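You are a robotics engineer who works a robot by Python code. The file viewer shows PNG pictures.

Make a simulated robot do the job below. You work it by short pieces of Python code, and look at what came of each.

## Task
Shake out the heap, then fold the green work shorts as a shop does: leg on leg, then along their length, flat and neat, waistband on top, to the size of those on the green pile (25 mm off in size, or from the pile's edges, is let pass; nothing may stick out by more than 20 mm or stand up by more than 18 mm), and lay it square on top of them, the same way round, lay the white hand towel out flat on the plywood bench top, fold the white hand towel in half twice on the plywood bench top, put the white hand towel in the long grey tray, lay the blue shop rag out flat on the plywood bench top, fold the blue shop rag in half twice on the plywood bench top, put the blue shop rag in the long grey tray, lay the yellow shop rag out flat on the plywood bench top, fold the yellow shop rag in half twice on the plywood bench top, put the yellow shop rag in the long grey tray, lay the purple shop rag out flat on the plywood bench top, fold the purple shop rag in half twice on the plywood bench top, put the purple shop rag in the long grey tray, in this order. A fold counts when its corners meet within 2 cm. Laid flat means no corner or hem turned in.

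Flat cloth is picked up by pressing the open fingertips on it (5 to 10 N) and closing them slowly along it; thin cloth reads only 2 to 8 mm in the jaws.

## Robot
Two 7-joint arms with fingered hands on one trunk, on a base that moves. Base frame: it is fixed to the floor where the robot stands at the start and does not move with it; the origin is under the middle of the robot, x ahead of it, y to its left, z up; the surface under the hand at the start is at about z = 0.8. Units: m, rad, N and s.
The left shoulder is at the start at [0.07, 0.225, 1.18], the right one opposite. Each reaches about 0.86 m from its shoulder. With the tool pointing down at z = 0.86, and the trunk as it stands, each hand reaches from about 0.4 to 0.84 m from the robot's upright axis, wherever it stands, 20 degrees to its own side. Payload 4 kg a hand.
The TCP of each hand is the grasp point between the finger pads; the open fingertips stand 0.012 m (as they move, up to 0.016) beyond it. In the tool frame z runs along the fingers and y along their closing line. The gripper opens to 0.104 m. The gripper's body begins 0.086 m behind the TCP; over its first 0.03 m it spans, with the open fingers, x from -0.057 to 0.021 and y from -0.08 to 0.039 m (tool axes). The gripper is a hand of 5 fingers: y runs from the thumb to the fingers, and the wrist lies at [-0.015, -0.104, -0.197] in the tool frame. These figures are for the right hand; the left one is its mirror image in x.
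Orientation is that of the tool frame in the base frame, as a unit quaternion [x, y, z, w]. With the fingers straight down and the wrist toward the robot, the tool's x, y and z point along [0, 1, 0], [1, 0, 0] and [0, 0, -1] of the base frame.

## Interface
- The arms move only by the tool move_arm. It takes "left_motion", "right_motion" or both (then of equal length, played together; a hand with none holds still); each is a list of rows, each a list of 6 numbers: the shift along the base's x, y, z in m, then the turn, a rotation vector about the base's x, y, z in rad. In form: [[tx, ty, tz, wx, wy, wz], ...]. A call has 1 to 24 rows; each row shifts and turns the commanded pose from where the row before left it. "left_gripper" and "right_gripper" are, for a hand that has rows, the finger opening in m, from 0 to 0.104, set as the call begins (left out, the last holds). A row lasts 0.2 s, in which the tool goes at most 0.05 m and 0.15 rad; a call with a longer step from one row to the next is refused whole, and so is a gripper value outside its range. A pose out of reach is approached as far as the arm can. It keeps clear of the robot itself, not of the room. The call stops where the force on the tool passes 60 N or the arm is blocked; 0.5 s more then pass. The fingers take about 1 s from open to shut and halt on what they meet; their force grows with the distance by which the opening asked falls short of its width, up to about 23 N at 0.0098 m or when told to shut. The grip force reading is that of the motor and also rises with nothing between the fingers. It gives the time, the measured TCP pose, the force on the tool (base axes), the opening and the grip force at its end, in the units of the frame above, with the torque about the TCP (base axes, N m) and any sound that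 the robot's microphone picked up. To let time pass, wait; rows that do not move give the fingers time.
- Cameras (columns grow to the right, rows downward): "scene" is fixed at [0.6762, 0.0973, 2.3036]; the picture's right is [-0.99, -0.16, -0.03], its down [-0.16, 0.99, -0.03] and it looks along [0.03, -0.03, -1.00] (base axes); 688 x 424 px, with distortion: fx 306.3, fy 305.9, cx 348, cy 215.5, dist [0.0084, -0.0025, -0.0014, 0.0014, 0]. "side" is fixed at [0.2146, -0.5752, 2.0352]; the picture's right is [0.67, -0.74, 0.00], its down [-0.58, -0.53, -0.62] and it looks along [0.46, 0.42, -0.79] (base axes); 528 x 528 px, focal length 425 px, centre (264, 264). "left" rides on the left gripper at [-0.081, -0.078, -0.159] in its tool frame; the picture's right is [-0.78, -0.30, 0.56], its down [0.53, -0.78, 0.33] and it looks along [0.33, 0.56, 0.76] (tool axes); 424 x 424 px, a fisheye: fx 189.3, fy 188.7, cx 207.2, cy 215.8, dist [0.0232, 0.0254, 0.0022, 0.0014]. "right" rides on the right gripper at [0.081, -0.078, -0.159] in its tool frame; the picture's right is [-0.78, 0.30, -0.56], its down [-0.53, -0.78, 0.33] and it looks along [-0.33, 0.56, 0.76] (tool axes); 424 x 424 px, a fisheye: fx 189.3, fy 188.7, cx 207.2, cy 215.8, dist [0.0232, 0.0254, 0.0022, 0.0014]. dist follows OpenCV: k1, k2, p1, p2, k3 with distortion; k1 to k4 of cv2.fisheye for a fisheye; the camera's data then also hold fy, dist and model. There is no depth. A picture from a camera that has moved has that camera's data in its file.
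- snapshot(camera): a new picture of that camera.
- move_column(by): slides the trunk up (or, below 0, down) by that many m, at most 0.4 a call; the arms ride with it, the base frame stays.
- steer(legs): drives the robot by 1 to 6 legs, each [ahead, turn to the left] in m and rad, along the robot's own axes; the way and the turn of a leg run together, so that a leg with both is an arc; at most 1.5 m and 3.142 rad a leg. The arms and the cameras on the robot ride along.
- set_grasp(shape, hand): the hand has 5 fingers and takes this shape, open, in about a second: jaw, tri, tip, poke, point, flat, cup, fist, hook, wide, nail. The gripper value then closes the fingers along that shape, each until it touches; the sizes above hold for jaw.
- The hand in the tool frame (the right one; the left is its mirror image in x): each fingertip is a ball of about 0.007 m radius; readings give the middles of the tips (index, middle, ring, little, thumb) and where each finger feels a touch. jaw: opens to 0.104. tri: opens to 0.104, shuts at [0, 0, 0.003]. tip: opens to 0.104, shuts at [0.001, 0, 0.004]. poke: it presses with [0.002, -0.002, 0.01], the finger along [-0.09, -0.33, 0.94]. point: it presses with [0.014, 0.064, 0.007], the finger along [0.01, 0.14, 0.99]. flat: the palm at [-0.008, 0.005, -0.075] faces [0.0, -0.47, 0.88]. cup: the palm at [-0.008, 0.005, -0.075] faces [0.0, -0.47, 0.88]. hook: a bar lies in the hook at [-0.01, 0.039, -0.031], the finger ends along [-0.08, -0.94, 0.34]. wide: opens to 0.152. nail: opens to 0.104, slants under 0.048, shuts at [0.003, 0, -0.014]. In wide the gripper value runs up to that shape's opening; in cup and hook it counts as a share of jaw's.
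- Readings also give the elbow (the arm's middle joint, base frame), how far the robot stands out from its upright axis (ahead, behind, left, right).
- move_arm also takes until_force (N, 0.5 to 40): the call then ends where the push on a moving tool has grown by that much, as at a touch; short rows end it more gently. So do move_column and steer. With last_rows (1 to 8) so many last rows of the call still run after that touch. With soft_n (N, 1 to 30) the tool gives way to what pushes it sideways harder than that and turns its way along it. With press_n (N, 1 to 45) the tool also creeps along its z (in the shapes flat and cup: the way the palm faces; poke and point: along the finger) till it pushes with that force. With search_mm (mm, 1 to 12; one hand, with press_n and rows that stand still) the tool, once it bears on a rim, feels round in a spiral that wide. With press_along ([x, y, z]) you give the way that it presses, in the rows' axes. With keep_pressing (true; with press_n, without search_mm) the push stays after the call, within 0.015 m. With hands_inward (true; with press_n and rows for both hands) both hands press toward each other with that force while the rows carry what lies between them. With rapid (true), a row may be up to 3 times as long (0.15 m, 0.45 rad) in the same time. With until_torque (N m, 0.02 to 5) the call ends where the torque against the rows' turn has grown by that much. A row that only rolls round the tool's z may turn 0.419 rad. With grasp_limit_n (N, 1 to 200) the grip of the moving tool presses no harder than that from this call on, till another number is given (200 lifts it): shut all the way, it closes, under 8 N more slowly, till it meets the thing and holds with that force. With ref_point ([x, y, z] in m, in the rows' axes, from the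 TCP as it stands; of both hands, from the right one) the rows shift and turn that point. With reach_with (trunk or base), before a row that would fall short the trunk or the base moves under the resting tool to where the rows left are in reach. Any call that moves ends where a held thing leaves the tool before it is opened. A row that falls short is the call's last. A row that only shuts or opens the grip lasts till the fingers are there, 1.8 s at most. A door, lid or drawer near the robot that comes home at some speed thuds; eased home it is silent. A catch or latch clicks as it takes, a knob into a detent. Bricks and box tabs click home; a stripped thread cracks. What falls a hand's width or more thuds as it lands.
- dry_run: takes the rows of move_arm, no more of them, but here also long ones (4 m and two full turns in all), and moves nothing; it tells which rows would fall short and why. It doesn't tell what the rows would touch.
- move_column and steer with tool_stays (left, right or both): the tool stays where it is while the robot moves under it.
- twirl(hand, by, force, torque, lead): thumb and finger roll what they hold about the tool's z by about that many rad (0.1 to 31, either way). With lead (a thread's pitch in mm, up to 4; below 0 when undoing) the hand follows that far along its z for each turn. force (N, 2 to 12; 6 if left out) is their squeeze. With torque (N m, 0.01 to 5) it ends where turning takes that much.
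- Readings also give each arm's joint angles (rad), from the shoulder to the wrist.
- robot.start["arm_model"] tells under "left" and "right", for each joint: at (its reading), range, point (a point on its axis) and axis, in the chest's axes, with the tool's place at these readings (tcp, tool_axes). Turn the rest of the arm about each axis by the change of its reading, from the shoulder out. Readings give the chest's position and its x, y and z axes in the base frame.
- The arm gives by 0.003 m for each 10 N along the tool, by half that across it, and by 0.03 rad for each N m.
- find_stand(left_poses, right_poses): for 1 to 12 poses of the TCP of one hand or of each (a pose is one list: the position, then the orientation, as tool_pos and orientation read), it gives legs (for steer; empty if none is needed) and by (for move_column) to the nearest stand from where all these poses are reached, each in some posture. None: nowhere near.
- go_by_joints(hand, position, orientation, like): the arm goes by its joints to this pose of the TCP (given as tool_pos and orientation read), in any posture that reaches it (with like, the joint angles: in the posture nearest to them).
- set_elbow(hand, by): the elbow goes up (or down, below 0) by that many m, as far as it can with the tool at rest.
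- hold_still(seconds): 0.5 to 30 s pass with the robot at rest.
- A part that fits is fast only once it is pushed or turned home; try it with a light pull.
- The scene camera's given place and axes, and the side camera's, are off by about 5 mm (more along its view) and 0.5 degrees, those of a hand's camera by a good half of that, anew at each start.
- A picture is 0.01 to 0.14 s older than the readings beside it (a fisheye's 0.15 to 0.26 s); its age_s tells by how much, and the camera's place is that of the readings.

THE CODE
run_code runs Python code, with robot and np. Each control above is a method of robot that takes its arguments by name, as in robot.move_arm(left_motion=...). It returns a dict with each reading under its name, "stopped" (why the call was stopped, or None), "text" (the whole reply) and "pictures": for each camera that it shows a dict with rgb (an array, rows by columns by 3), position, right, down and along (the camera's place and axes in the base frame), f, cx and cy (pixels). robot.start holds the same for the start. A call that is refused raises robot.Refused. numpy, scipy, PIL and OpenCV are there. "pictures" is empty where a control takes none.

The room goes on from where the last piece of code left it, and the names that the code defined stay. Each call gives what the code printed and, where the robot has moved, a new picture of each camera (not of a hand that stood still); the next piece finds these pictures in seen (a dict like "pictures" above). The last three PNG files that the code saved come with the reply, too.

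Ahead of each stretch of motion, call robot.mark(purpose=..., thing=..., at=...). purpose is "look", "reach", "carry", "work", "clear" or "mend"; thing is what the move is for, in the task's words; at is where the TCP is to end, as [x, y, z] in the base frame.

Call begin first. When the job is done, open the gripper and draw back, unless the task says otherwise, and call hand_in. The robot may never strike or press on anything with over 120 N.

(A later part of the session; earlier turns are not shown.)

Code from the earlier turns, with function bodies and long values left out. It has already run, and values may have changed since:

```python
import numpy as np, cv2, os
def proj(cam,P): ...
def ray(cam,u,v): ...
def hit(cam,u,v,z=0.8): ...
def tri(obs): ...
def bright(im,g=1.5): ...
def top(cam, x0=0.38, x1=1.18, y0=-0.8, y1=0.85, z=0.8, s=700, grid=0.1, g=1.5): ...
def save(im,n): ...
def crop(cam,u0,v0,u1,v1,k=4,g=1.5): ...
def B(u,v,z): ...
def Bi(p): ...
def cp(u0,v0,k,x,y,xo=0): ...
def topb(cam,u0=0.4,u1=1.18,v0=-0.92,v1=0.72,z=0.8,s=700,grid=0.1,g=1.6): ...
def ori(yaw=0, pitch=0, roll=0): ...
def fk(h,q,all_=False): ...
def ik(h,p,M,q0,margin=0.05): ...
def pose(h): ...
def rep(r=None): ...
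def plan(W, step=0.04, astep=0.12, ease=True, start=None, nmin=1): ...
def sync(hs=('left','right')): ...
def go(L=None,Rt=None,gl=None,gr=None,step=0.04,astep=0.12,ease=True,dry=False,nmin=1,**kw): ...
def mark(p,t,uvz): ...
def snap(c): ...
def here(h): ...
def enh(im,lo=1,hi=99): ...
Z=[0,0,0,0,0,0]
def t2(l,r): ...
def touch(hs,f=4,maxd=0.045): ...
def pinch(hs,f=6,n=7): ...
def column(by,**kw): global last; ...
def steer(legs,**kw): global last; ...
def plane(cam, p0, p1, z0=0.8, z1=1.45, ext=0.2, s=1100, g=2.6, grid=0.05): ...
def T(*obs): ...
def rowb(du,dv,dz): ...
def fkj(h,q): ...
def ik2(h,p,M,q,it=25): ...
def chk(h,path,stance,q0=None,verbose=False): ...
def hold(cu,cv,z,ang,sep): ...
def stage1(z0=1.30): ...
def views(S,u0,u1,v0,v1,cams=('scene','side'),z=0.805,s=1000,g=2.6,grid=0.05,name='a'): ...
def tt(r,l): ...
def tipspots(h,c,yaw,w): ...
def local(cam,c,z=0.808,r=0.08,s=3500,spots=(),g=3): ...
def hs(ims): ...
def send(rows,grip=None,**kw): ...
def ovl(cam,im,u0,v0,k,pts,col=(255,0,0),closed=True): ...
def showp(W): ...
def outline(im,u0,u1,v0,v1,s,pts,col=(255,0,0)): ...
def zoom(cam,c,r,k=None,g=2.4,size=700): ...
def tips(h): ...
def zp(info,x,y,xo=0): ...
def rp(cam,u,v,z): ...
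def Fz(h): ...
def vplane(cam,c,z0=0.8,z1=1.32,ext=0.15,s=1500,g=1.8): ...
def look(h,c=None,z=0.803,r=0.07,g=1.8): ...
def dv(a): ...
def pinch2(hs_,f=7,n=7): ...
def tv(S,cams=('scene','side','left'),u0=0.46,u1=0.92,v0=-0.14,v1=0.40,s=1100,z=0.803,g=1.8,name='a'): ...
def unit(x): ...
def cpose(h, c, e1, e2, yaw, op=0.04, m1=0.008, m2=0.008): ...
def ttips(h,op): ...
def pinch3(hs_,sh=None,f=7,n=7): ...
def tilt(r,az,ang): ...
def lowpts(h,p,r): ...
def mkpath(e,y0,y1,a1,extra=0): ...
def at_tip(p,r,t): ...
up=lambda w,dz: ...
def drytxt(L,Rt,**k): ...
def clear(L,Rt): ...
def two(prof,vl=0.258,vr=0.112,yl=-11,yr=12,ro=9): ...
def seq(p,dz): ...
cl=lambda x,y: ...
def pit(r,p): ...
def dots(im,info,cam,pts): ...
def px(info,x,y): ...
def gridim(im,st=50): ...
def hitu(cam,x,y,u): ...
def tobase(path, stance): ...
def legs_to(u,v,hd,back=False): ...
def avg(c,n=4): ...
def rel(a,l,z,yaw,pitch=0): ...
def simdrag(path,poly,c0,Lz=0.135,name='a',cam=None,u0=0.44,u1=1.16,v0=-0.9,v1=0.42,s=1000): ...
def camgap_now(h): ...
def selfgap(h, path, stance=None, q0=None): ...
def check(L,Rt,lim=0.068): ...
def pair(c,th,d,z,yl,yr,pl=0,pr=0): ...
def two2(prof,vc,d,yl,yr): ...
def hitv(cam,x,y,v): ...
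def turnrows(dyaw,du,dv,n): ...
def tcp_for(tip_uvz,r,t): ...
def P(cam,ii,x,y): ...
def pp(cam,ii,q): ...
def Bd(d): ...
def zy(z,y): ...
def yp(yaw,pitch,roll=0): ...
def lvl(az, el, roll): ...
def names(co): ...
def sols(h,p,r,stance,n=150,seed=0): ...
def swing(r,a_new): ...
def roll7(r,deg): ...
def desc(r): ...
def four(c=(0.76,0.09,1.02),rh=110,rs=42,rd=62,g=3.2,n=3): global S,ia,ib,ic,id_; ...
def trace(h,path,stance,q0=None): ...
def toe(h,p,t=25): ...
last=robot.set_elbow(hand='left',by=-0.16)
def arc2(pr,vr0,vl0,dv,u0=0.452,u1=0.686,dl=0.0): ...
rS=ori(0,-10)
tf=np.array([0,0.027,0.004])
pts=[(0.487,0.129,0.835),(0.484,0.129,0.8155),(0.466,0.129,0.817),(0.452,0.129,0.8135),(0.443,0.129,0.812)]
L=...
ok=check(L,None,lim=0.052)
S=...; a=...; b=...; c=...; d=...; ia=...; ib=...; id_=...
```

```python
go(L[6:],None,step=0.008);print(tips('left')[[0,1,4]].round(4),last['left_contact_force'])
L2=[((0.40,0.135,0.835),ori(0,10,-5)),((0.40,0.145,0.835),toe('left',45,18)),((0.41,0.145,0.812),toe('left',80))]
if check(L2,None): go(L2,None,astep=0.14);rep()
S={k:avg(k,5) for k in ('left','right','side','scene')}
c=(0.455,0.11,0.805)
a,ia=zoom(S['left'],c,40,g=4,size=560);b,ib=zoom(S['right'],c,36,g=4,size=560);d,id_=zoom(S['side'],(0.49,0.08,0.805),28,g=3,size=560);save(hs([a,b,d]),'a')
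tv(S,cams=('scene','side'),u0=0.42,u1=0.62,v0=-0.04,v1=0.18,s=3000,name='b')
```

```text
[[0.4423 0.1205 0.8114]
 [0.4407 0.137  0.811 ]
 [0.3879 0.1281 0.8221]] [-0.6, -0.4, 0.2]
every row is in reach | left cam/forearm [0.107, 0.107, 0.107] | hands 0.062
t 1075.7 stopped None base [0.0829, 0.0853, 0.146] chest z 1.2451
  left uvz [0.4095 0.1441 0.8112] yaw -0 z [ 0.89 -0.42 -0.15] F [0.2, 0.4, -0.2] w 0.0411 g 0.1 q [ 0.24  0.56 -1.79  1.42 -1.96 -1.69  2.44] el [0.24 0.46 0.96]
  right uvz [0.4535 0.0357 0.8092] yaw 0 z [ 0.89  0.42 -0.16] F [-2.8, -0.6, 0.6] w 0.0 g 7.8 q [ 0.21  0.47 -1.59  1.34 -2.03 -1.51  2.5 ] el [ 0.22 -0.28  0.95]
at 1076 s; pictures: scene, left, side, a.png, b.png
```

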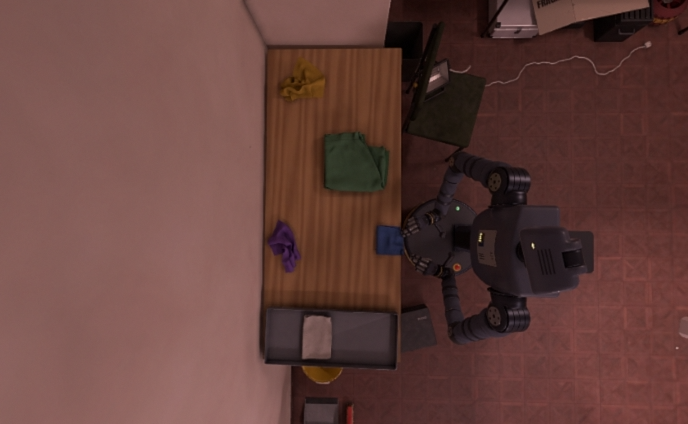

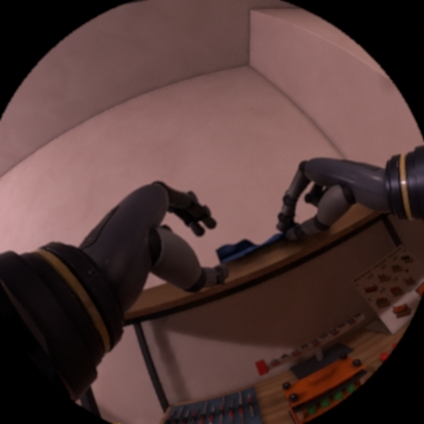

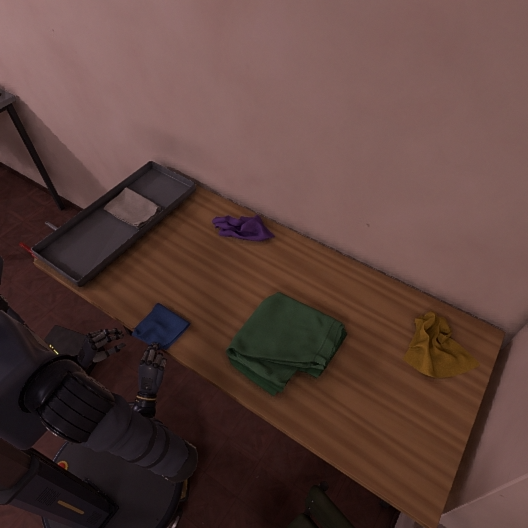

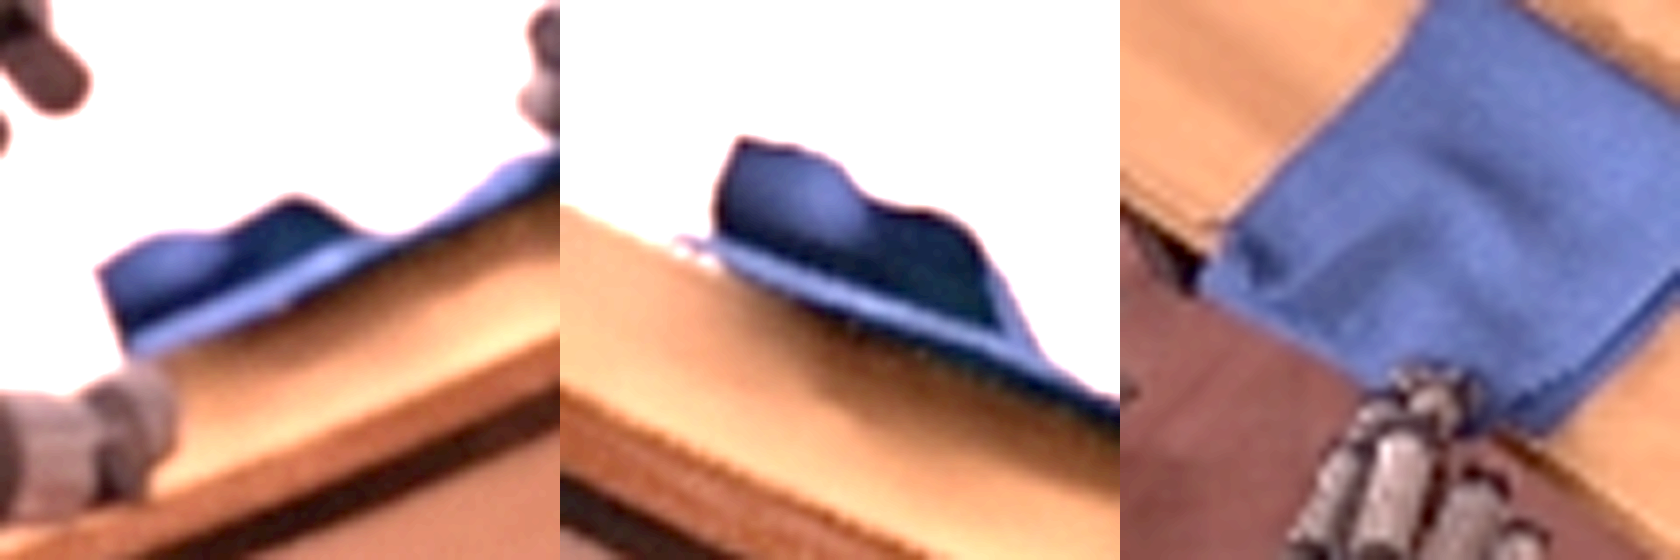

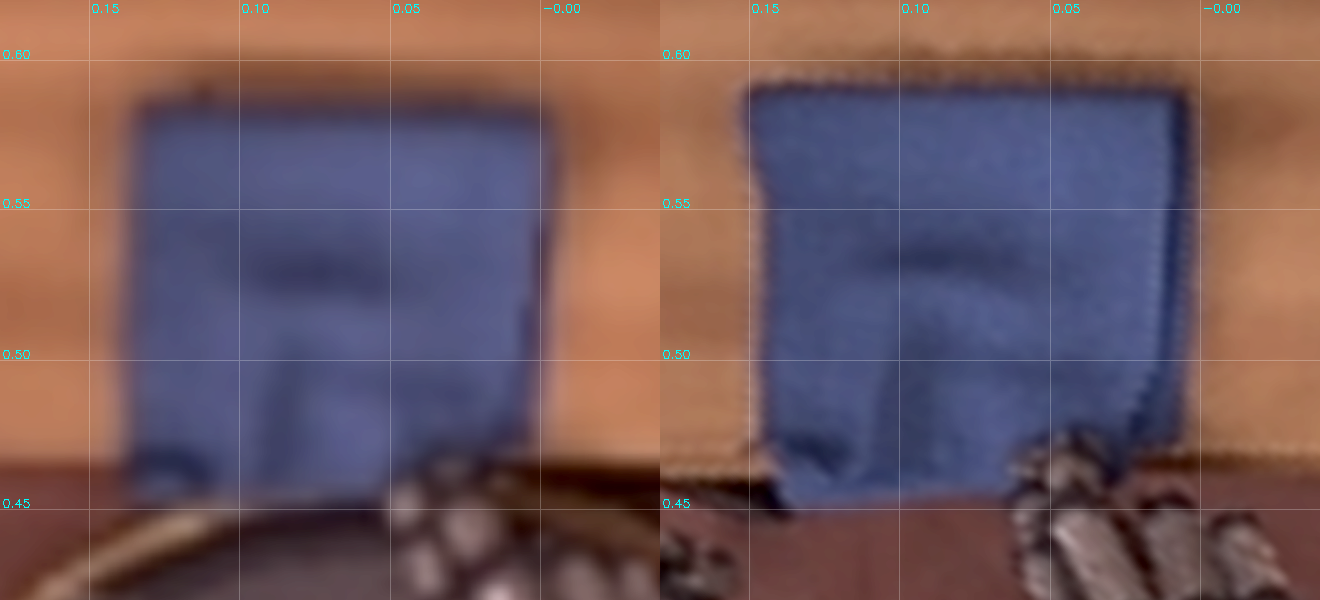

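```python
c=(0.455,0.04,0.805)
a,ja=zoom(S['left'],c,26,g=4,size=560);b,jb=zoom(S['right'],c,26,g=4,size=560);save(hs([a,b]),'a')
print('flap tip',T(P(S['left'],ia,97,270),P(S['right'],ib,178,138)))
print('2nd corner',T(P(S['left'],ia,130,355),P(S['right'],ib,140,245)))
print('rib top',T(P(S['left'],ia,297,197),P(S['right'],ib,385,212)))
print(tips('right')[[0,1,4]].round(4))
for q in [(0.445,0.02,0.806),(0.45,0.06,0.803),(0.466,0.06,0.8)]: print(q,pp(S['left'],ja,q),pp(S['right'],jb,q))
```

```text
flap tip (array([0.4653, 0.1398, 0.8218]), array([0.0003, 0.0003]))
2nd corner (array([0.4707, 0.1395, 0.8053]), array([0.0002, 0.0002]))
rib top (array([0.4545, 0.1011, 0.8192]), array([0.0001, 0.0001]))
[[0.4543 0.0462 0.8144]
 [0.4614 0.032  0.811 ]
 [0.4553 0.0386 0.7982]]
(0.445, 0.02, 0.806) [443. 193.] [501. 331.]
(0.45, 0.06, 0.803) [162. 351.] [ 76. 223.]
(0.466, 0.06, 0.8) [143. 408.] [ 68. 288.]
at 1076 s; pictures: a.png
```

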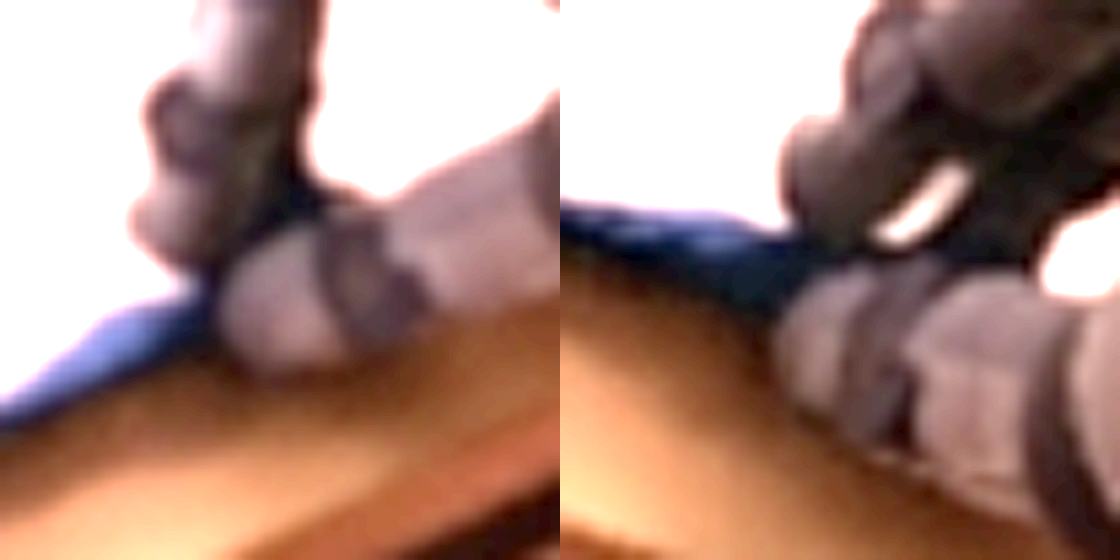

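```python
rg=toe('left',74,28)
L=[((0.44,0.135,0.812),rg),((0.458,0.126,0.812),rg)]
if check(L,None):
    mark('mend','blue shop rag',(0.454,0.126,0.809))
    go(L,None,step=0.015);print(tips('left')[[0,1,4]].round(4),last['left_contact_force'])
    send({'left':[rowb(-0.0015,0,-0.001)]*3+[Z]*7},{'left':0.0},grasp_limit_n=8);rep();print(tips('left')[[0,1,4]].round(4))
S={k:avg(k,5) for k in ('left','right','side','scene')}
c=(0.455,0.11,0.805)
a,ia=zoom(S['left'],c,40,g=4,size=560);b,ib=zoom(S['right'],c,36,g=4,size=560);d,id_=zoom(S['side'],(0.49,0.08,0.805),28,g=3,size=560);save(hs([a,b,d]),'a')
```

```text
every row is in reach | left cam/forearm [0.107, 0.107] | hands 0.049
[[0.4641 0.1158 0.8401]
 [0.4718 0.1301 0.8365]
 [0.4516 0.1236 0.7861]] [1.0, 0.2, -0.3]
t 1079.6 stopped None base [0.0829, 0.0853, 0.146] chest z 1.2451
  left uvz [0.4532 0.1261 0.8091] yaw -0 z [ 0.85 -0.46 -0.24] F [-0.2, -0.5, 0.4] w 0.0 g 8.3 q [ 0.32  0.56 -1.76  1.46 -1.86 -1.53  2.5 ] el [0.25 0.46 0.97]
  right uvz [0.4535 0.0357 0.8092] yaw 0 z [ 0.89  0.42 -0.16] F [-2.8, -1.1, 0.9] w 0.0 g 7.3 q [ 0.21  0.47 -1.59  1.34 -2.03 -1.51  2.5 ] el [ 0.22 -0.28  0.95]
[[0.4524 0.1159 0.8114]
 [0.4622 0.1308 0.8104]
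 [0.4536 0.1245 0.7994]]
at 1080 s; pictures: scene, left, side, a.png
```

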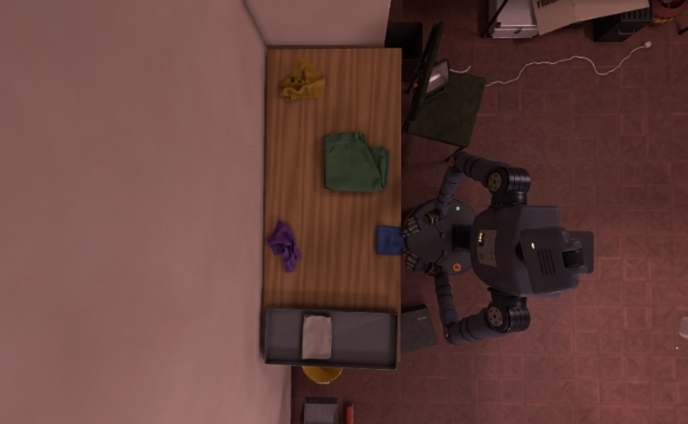

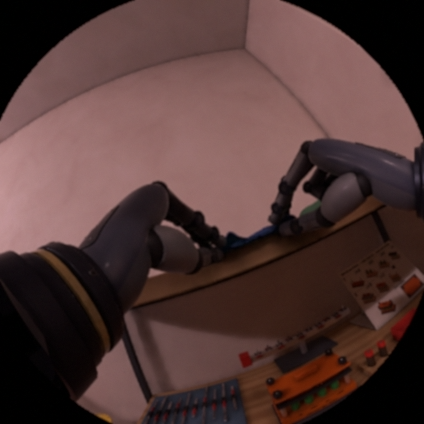

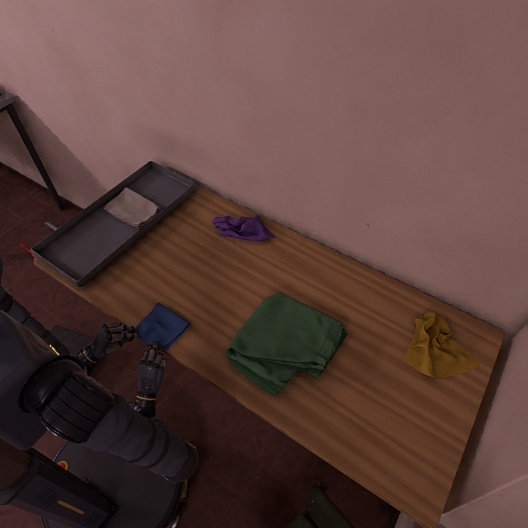

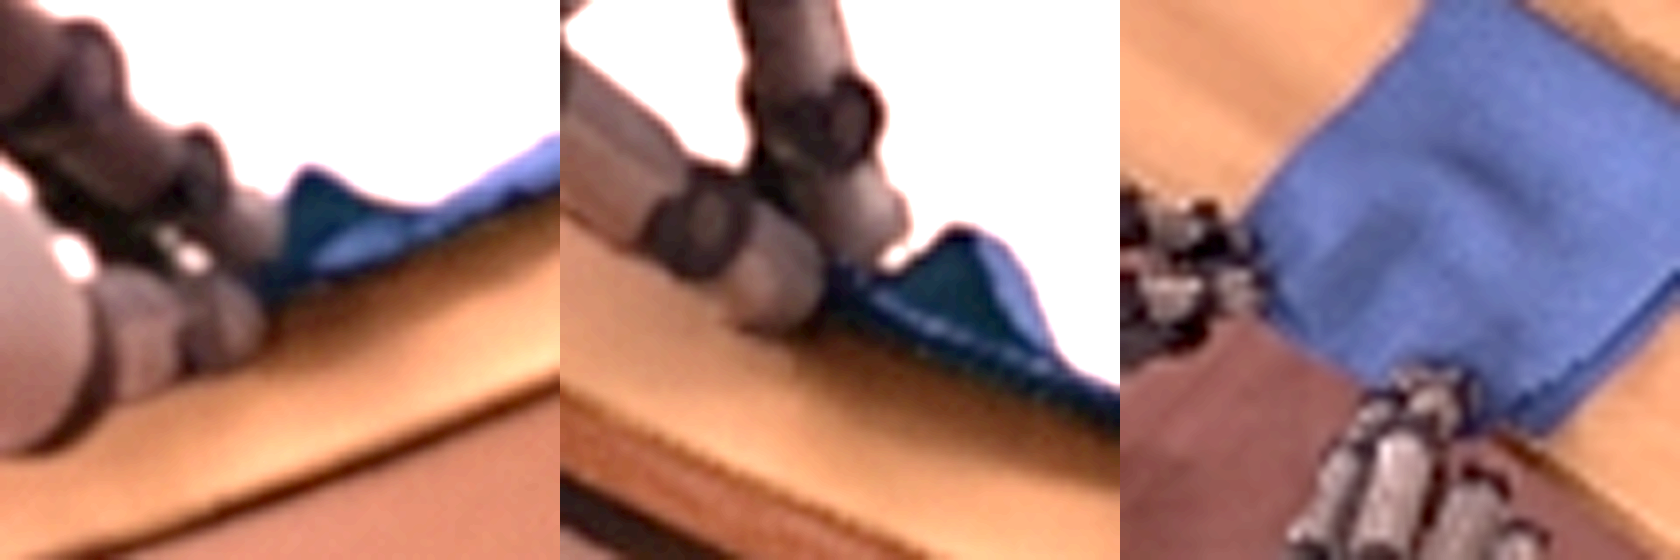

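```python
def both(pr,vl=0.126,vr=0.0355):
    return [((u,vl,z),toe('left',p-4,28)) for u,z,p in pr],[((u,vr,z),toe('right',p)) for u,z,p in pr]
L,Rt=both([(0.453,0.822,77),(0.466,0.855,60)])
if check(L,Rt):
    mark('mend','blue shop rag',(0.466,0.08,0.855))
    go(L,Rt,step=0.015);rep()
    four((0.48,0.08,0.83),rh=90,rs=30,rd=36,g=3.5)
```

```text
every row is in reach | left cam/forearm [0.107, 0.107] | right cam/forearm [0.107, 0.107] | hands 0.047
t 1081.2 stopped None base [0.0829, 0.0853, 0.146] chest z 1.2451
  left uvz [0.4659 0.1258 0.8549] yaw 0 z [ 0.74 -0.46 -0.49] F [0.6, -1.5, 0.7] w 0.0 g 7.6 q [ 0.36  0.74 -1.7   1.92 -1.54 -1.26  2.31] el [0.26 0.5  1.  ]
  right uvz [0.4688 0.0368 0.856 ] yaw 1 z [ 0.78  0.42 -0.46] F [-0.2, 0.5, 0.6] w 0.0 g 3.3 q [ 0.2   0.66 -1.51  1.86 -1.66 -1.18  2.25] el [ 0.22 -0.34  0.97]
at 1081 s; pictures: scene, right, left, side, a.png, b.png
```

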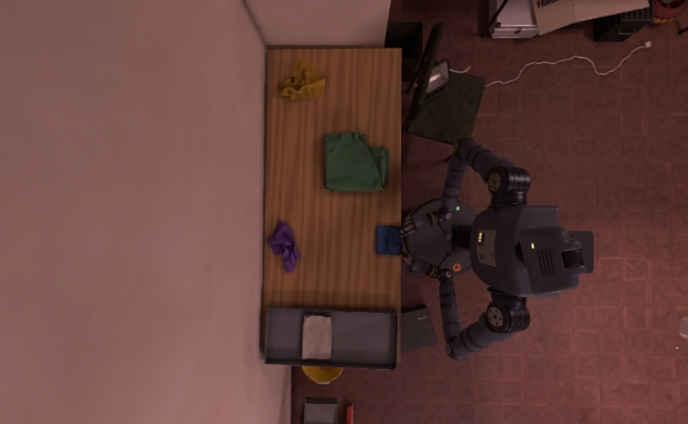

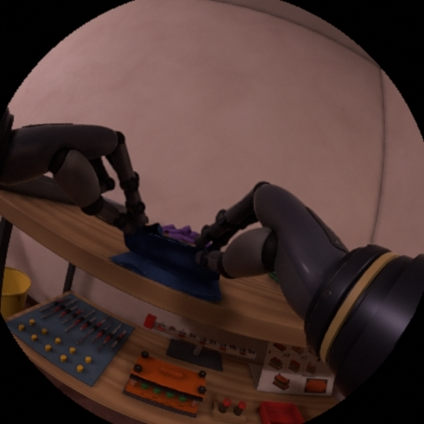

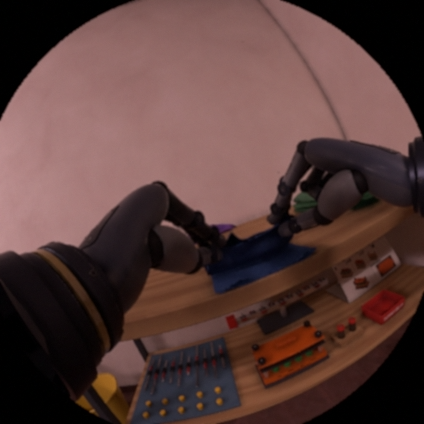

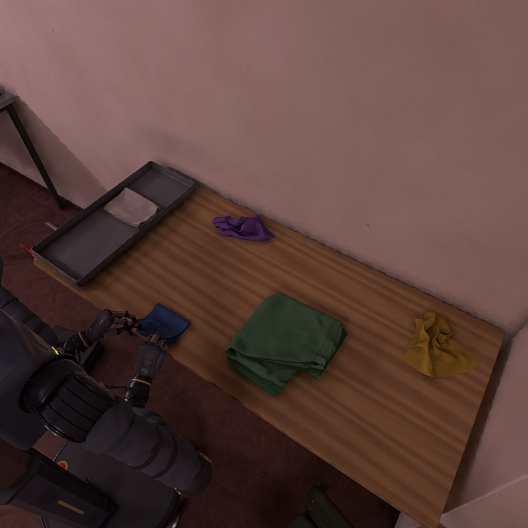

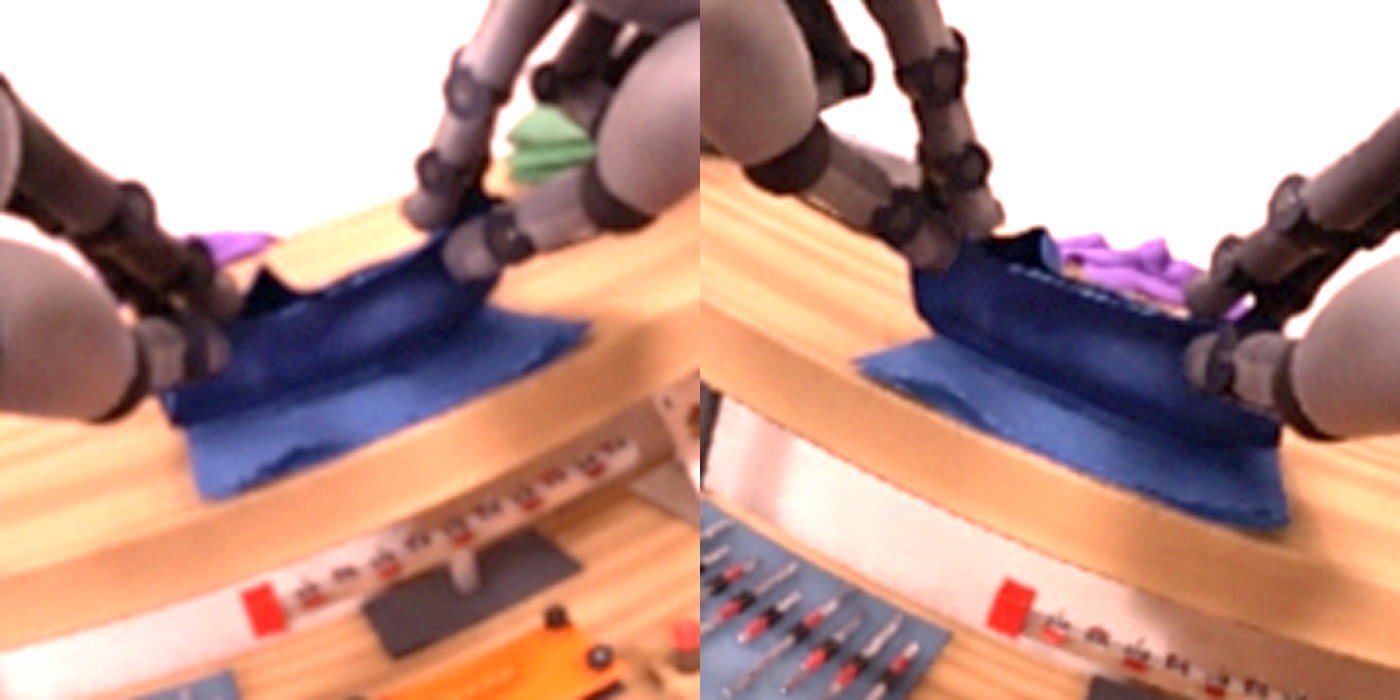

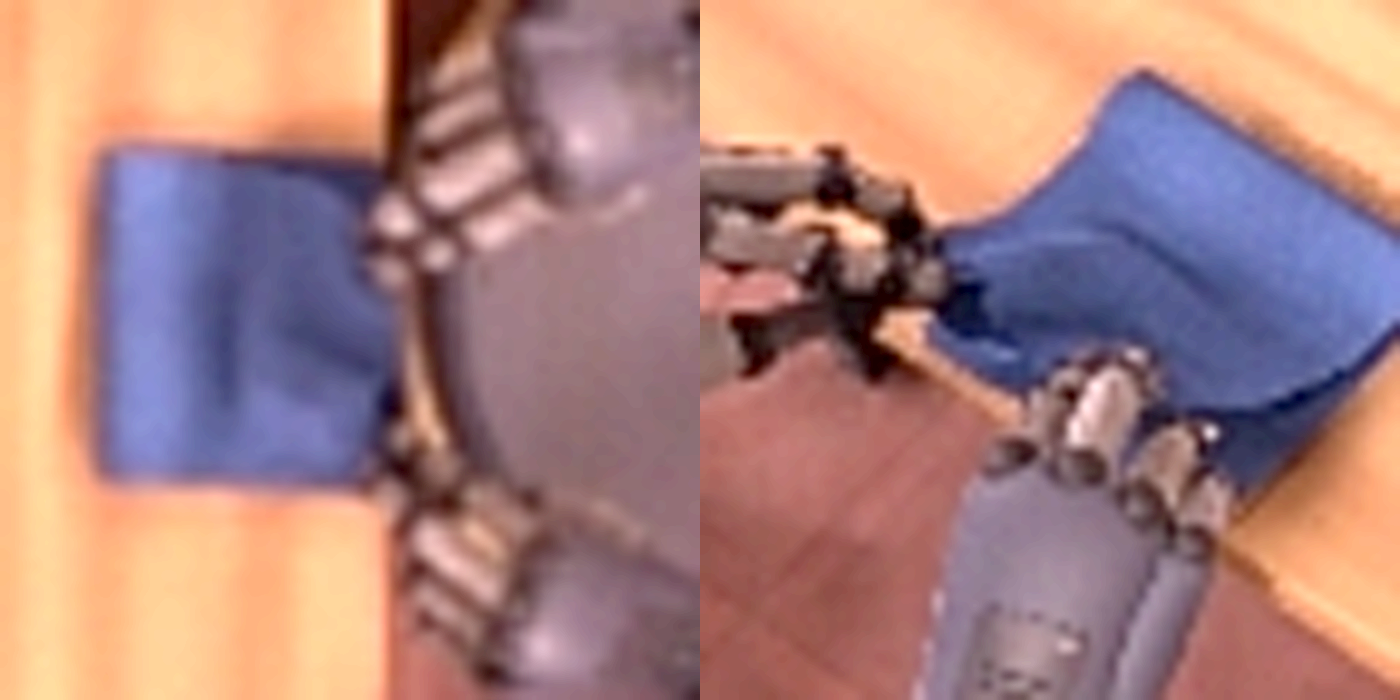

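```python
L,Rt=both([(0.495,0.893,45),(0.54,0.921,28),(0.59,0.926,10),(0.612,0.917,0)],0.126,0.034)
if check(L,Rt):
    mark('mend','blue shop rag',(0.50,0.08,0.855))
    go(L,Rt,step=0.025);rep()
    four((0.54,0.07,0.83),rh=100,rs=30,rd=40,g=3.5)
```

```text
every row is in reach | left cam/forearm [0.107, 0.107, 0.107, 0.107] | right cam/forearm [0.107, 0.107, 0.107, 0.107] | hands 0.046
t 1083.6 stopped None base [0.0829, 0.0853, 0.146] chest z 1.2453
  left uvz [0.6125 0.1245 0.9162] yaw -0 z [-0.06 -0.47 -0.88] F [0.1, -1.7, 0.7] w 0.0 g 8.2 q [ 1.1   0.77 -1.5   1.97  0.64 -0.9   1.61] el [0.39 0.51 1.13]
  right uvz [0.6104 0.0332 0.9156] yaw 0 z [-0.    0.42 -0.91] F [-1.2, 1.8, -0.1] w 0.0 g 3.5 q [ 0.86  0.67 -1.23  1.98  0.51 -1.06  1.44] el [ 0.38 -0.34  1.07]
at 1084 s; pictures: scene, right, left, side, a.png, b.png
```

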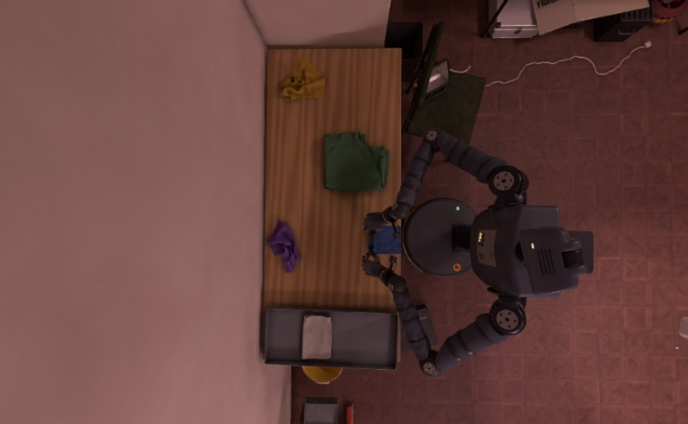

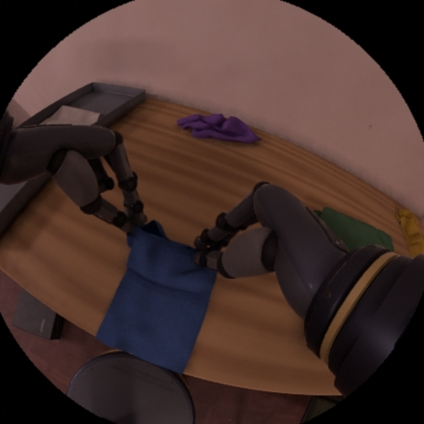

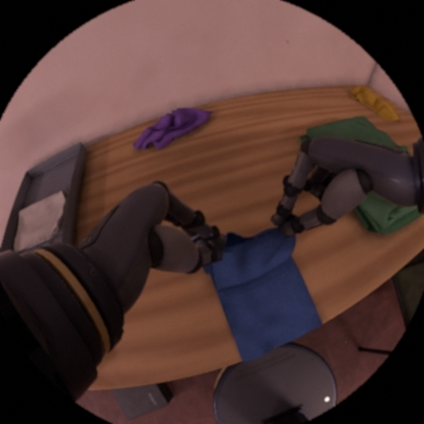

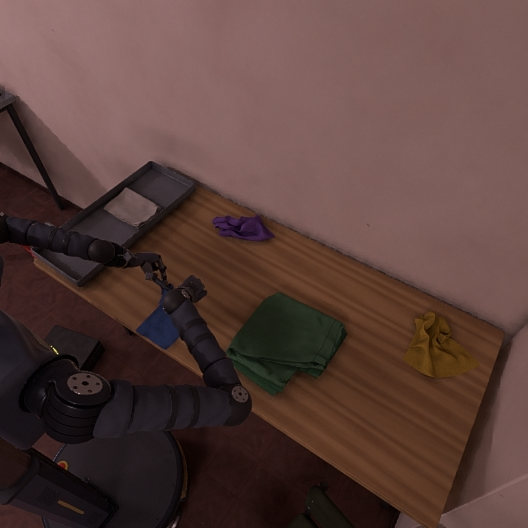

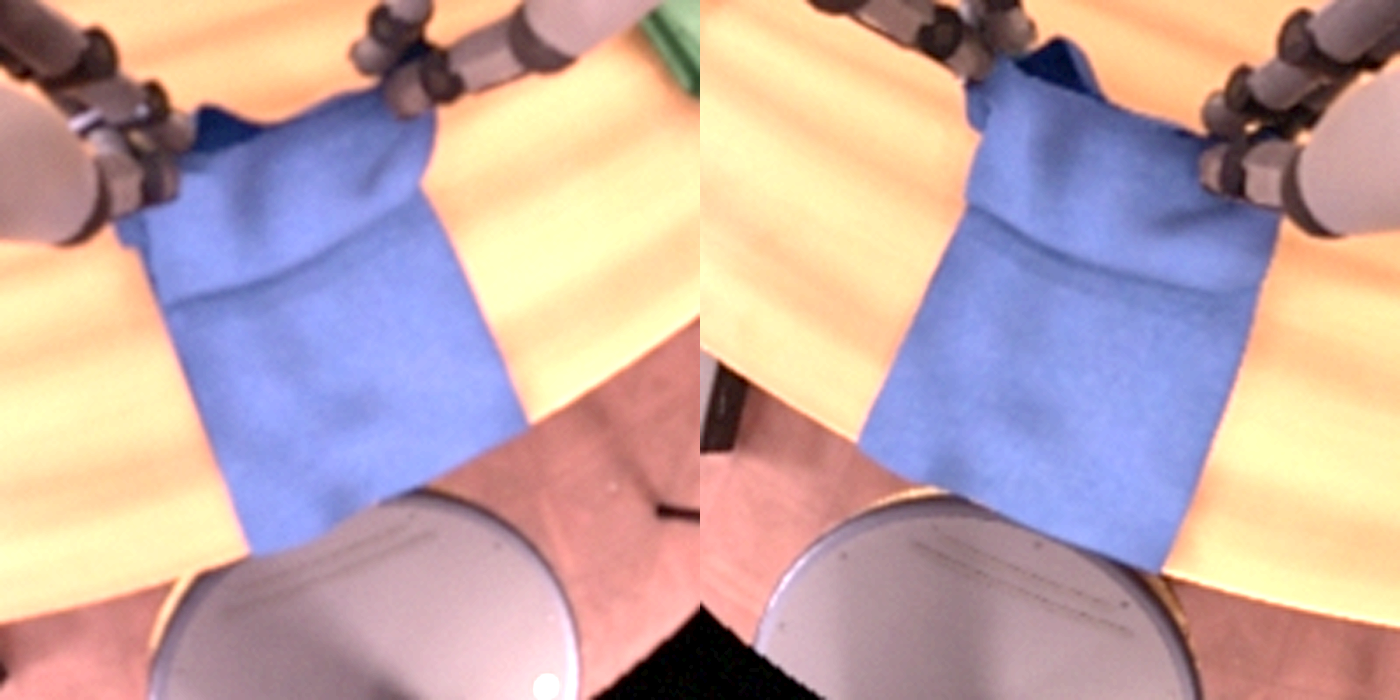

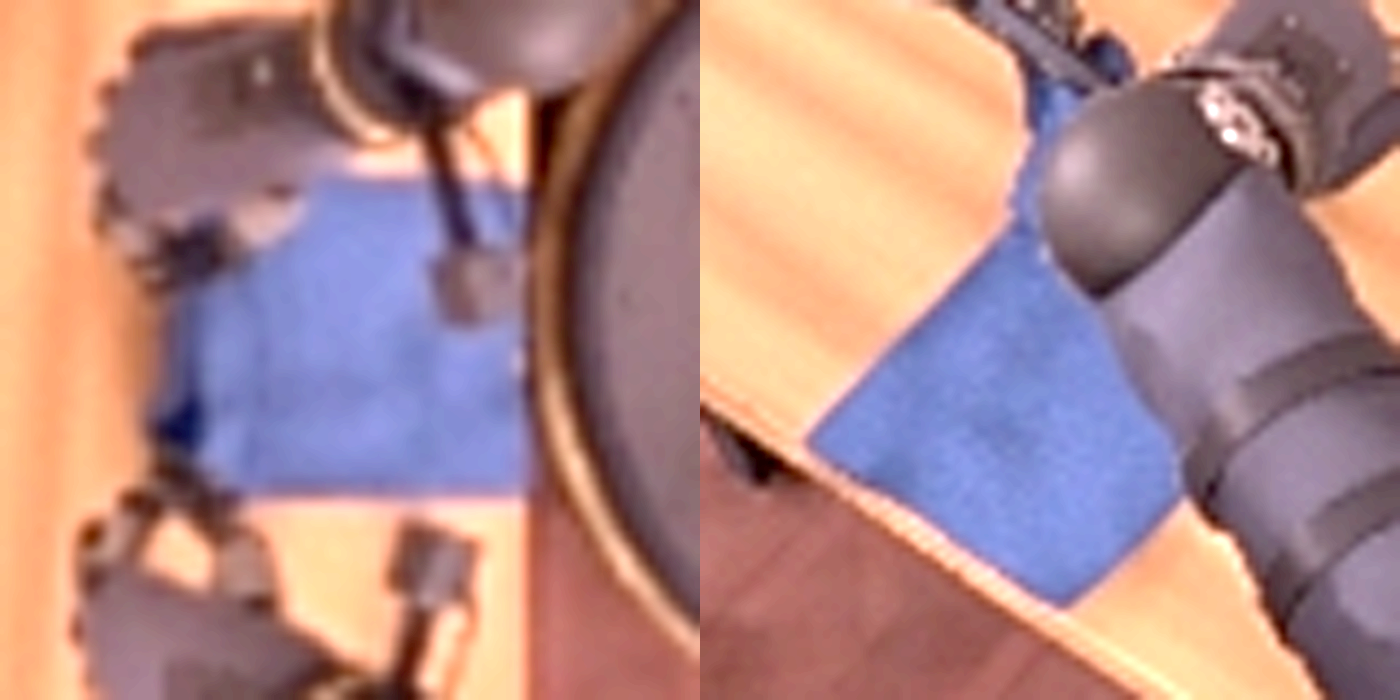

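```python
print('bot L',Bi(hit(S['left'],*px(ia,252,556),0.803)).round(4),Bi(hit(S['right'],*px(ib,159,442),0.803)).round(4))
print('bot R',Bi(hit(S['left'],*px(ia,529,425),0.805)).round(4),Bi(hit(S['right'],*px(ib,463,572),0.805)).round(4))
L,Rt=both([(0.578,0.905,15),(0.54,0.885,33),(0.512,0.858,50)],0.123,0.033)
if check(L,Rt):
    go(L,Rt,step=0.02);rep()
    four((0.54,0.07,0.82),rh=100,rs=30,rd=40,g=3.5)
    tv(S,cams=('scene','side'),u0=0.42,u1=0.64,v0=-0.04,v1=0.18,s=3000,name='c',z=0.81)
```

```text
bot L [0.472  0.1333 0.803 ] [0.47   0.1321 0.803 ]
bot R [0.4748 0.0037 0.805 ] [ 0.4704 -0.      0.805 ]
every row is in reach | left cam/forearm [0.107, 0.107, 0.107] | right cam/forearm [0.107, 0.107, 0.107] | hands 0.047
t 1086.9 stopped None base [0.0829, 0.0853, 0.146] chest z 1.245
  left uvz [0.5112 0.1232 0.8587] yaw 0 z [ 0.64 -0.46 -0.61] F [0.6, -1.1, -0.3] w 0.0 g 8.1 q [ 0.42  0.77 -1.58  1.99 -1.25 -1.07  2.24] el [0.27 0.51 1.02]
  right uvz [0.5099 0.0325 0.8566] yaw 0 z [ 0.69  0.43 -0.58] F [0.4, 1.2, 1.0] w 0.0 g 3.5 q [ 0.2   0.68 -1.34  1.94 -1.4  -0.96  2.15] el [ 0.22 -0.35  0.98]
at 1087 s; pictures: scene, right, left, side, a.png, b.png, c.png
```

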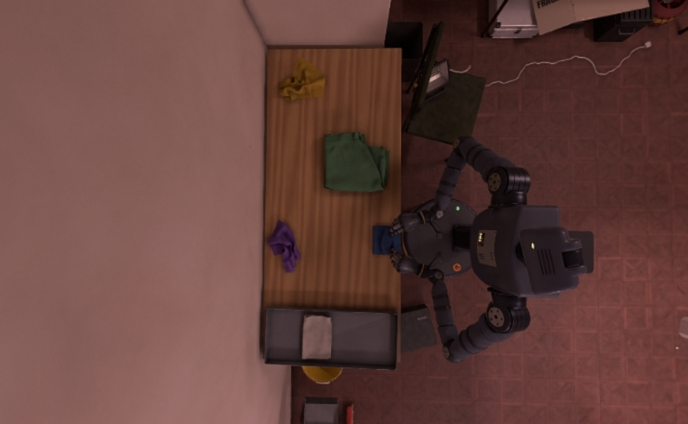

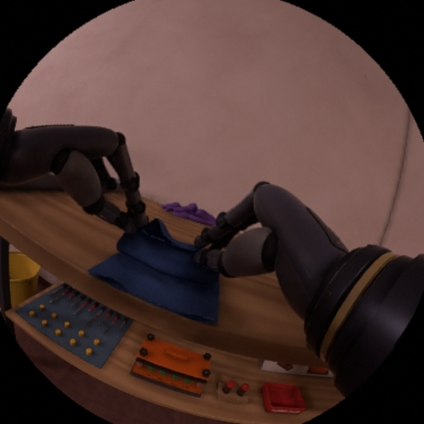

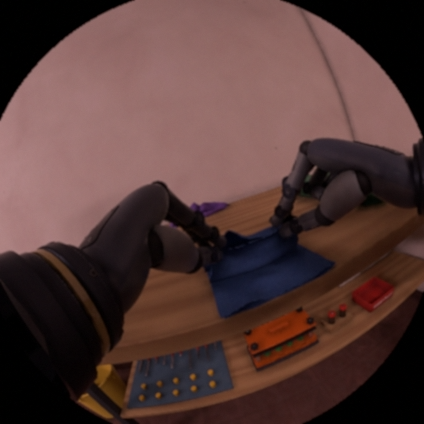

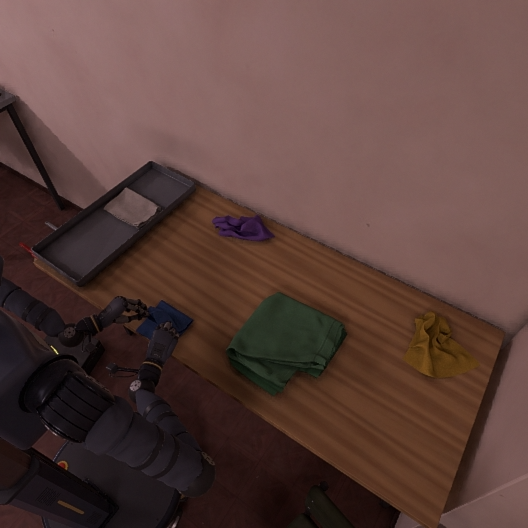

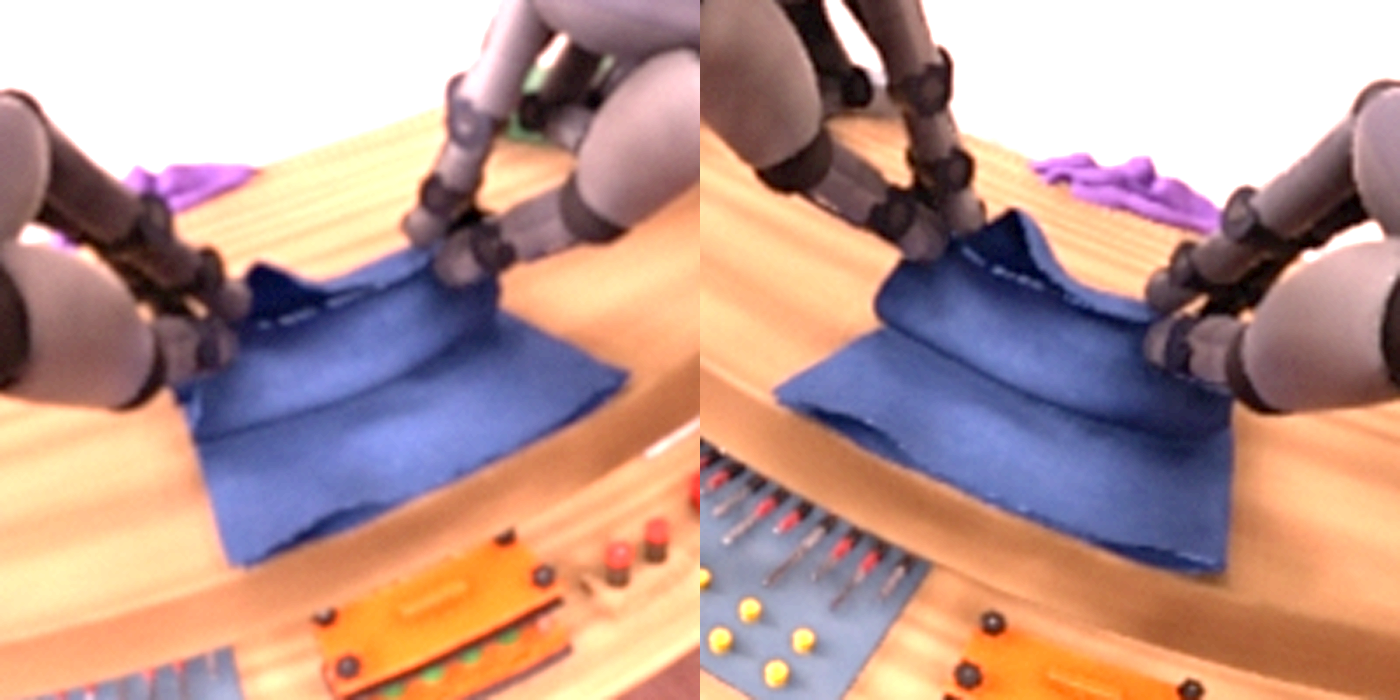

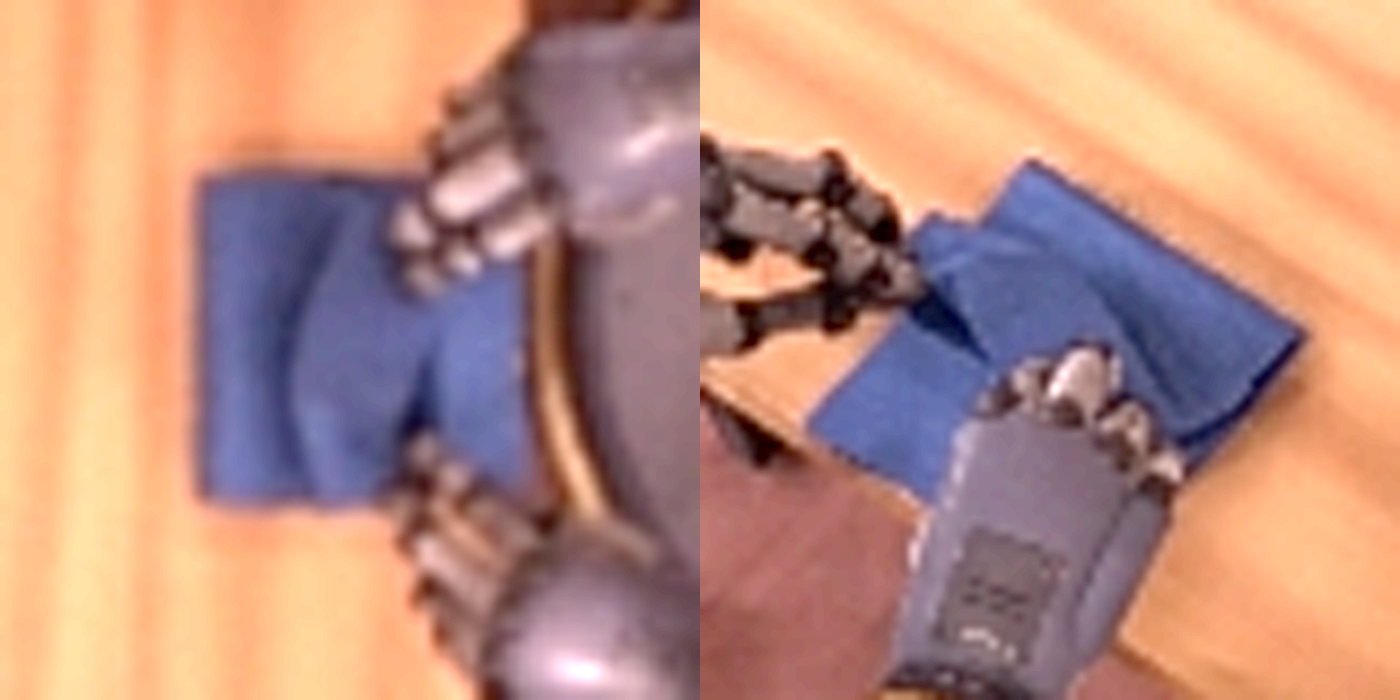

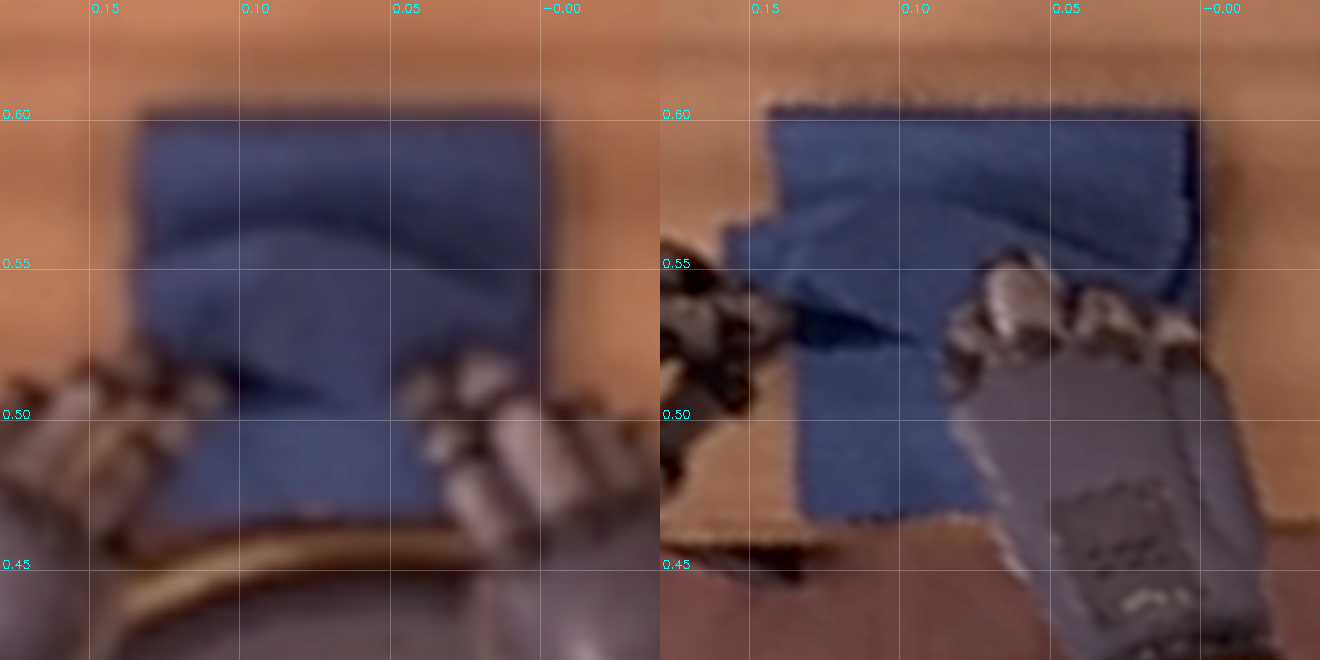

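```python
L,Rt=both([(0.495,0.84,60),(0.482,0.826,68)],0.122,0.032)
if check(L,Rt):
    go(L,Rt,step=0.01);rep()
    four((0.50,0.07,0.81),rh=110,rs=30,rd=40,g=3.5)
    tv(S,cams=('scene','side'),u0=0.42,u1=0.64,v0=-0.04,v1=0.18,s=3000,name='c',z=0.81)
```

```text
every row is in reach | left cam/forearm [0.107, 0.107] | right cam/forearm [0.107, 0.107] | hands 0.047
t 1088.6 stopped None base [0.0829, 0.0853, 0.146] chest z 1.245
  left uvz [0.4811 0.1206 0.8253] yaw 1 z [ 0.8  -0.47 -0.39] F [0.3, -0.8, -0.2] w 0.0 g 8.1 q [ 0.32  0.64 -1.65  1.66 -1.72 -1.3   2.46] el [0.25 0.48 0.98]
  right uvz [0.4839 0.0324 0.8264] yaw 1 z [ 0.84  0.43 -0.34] F [-0.2, 1.5, -0.8] w 0.0 g 3.4 q [ 0.17  0.58 -1.44  1.6  -1.89 -1.22  2.44] el [ 0.22 -0.32  0.96]
at 1089 s; pictures: scene, right, left, side, a.png, b.png, c.png
```

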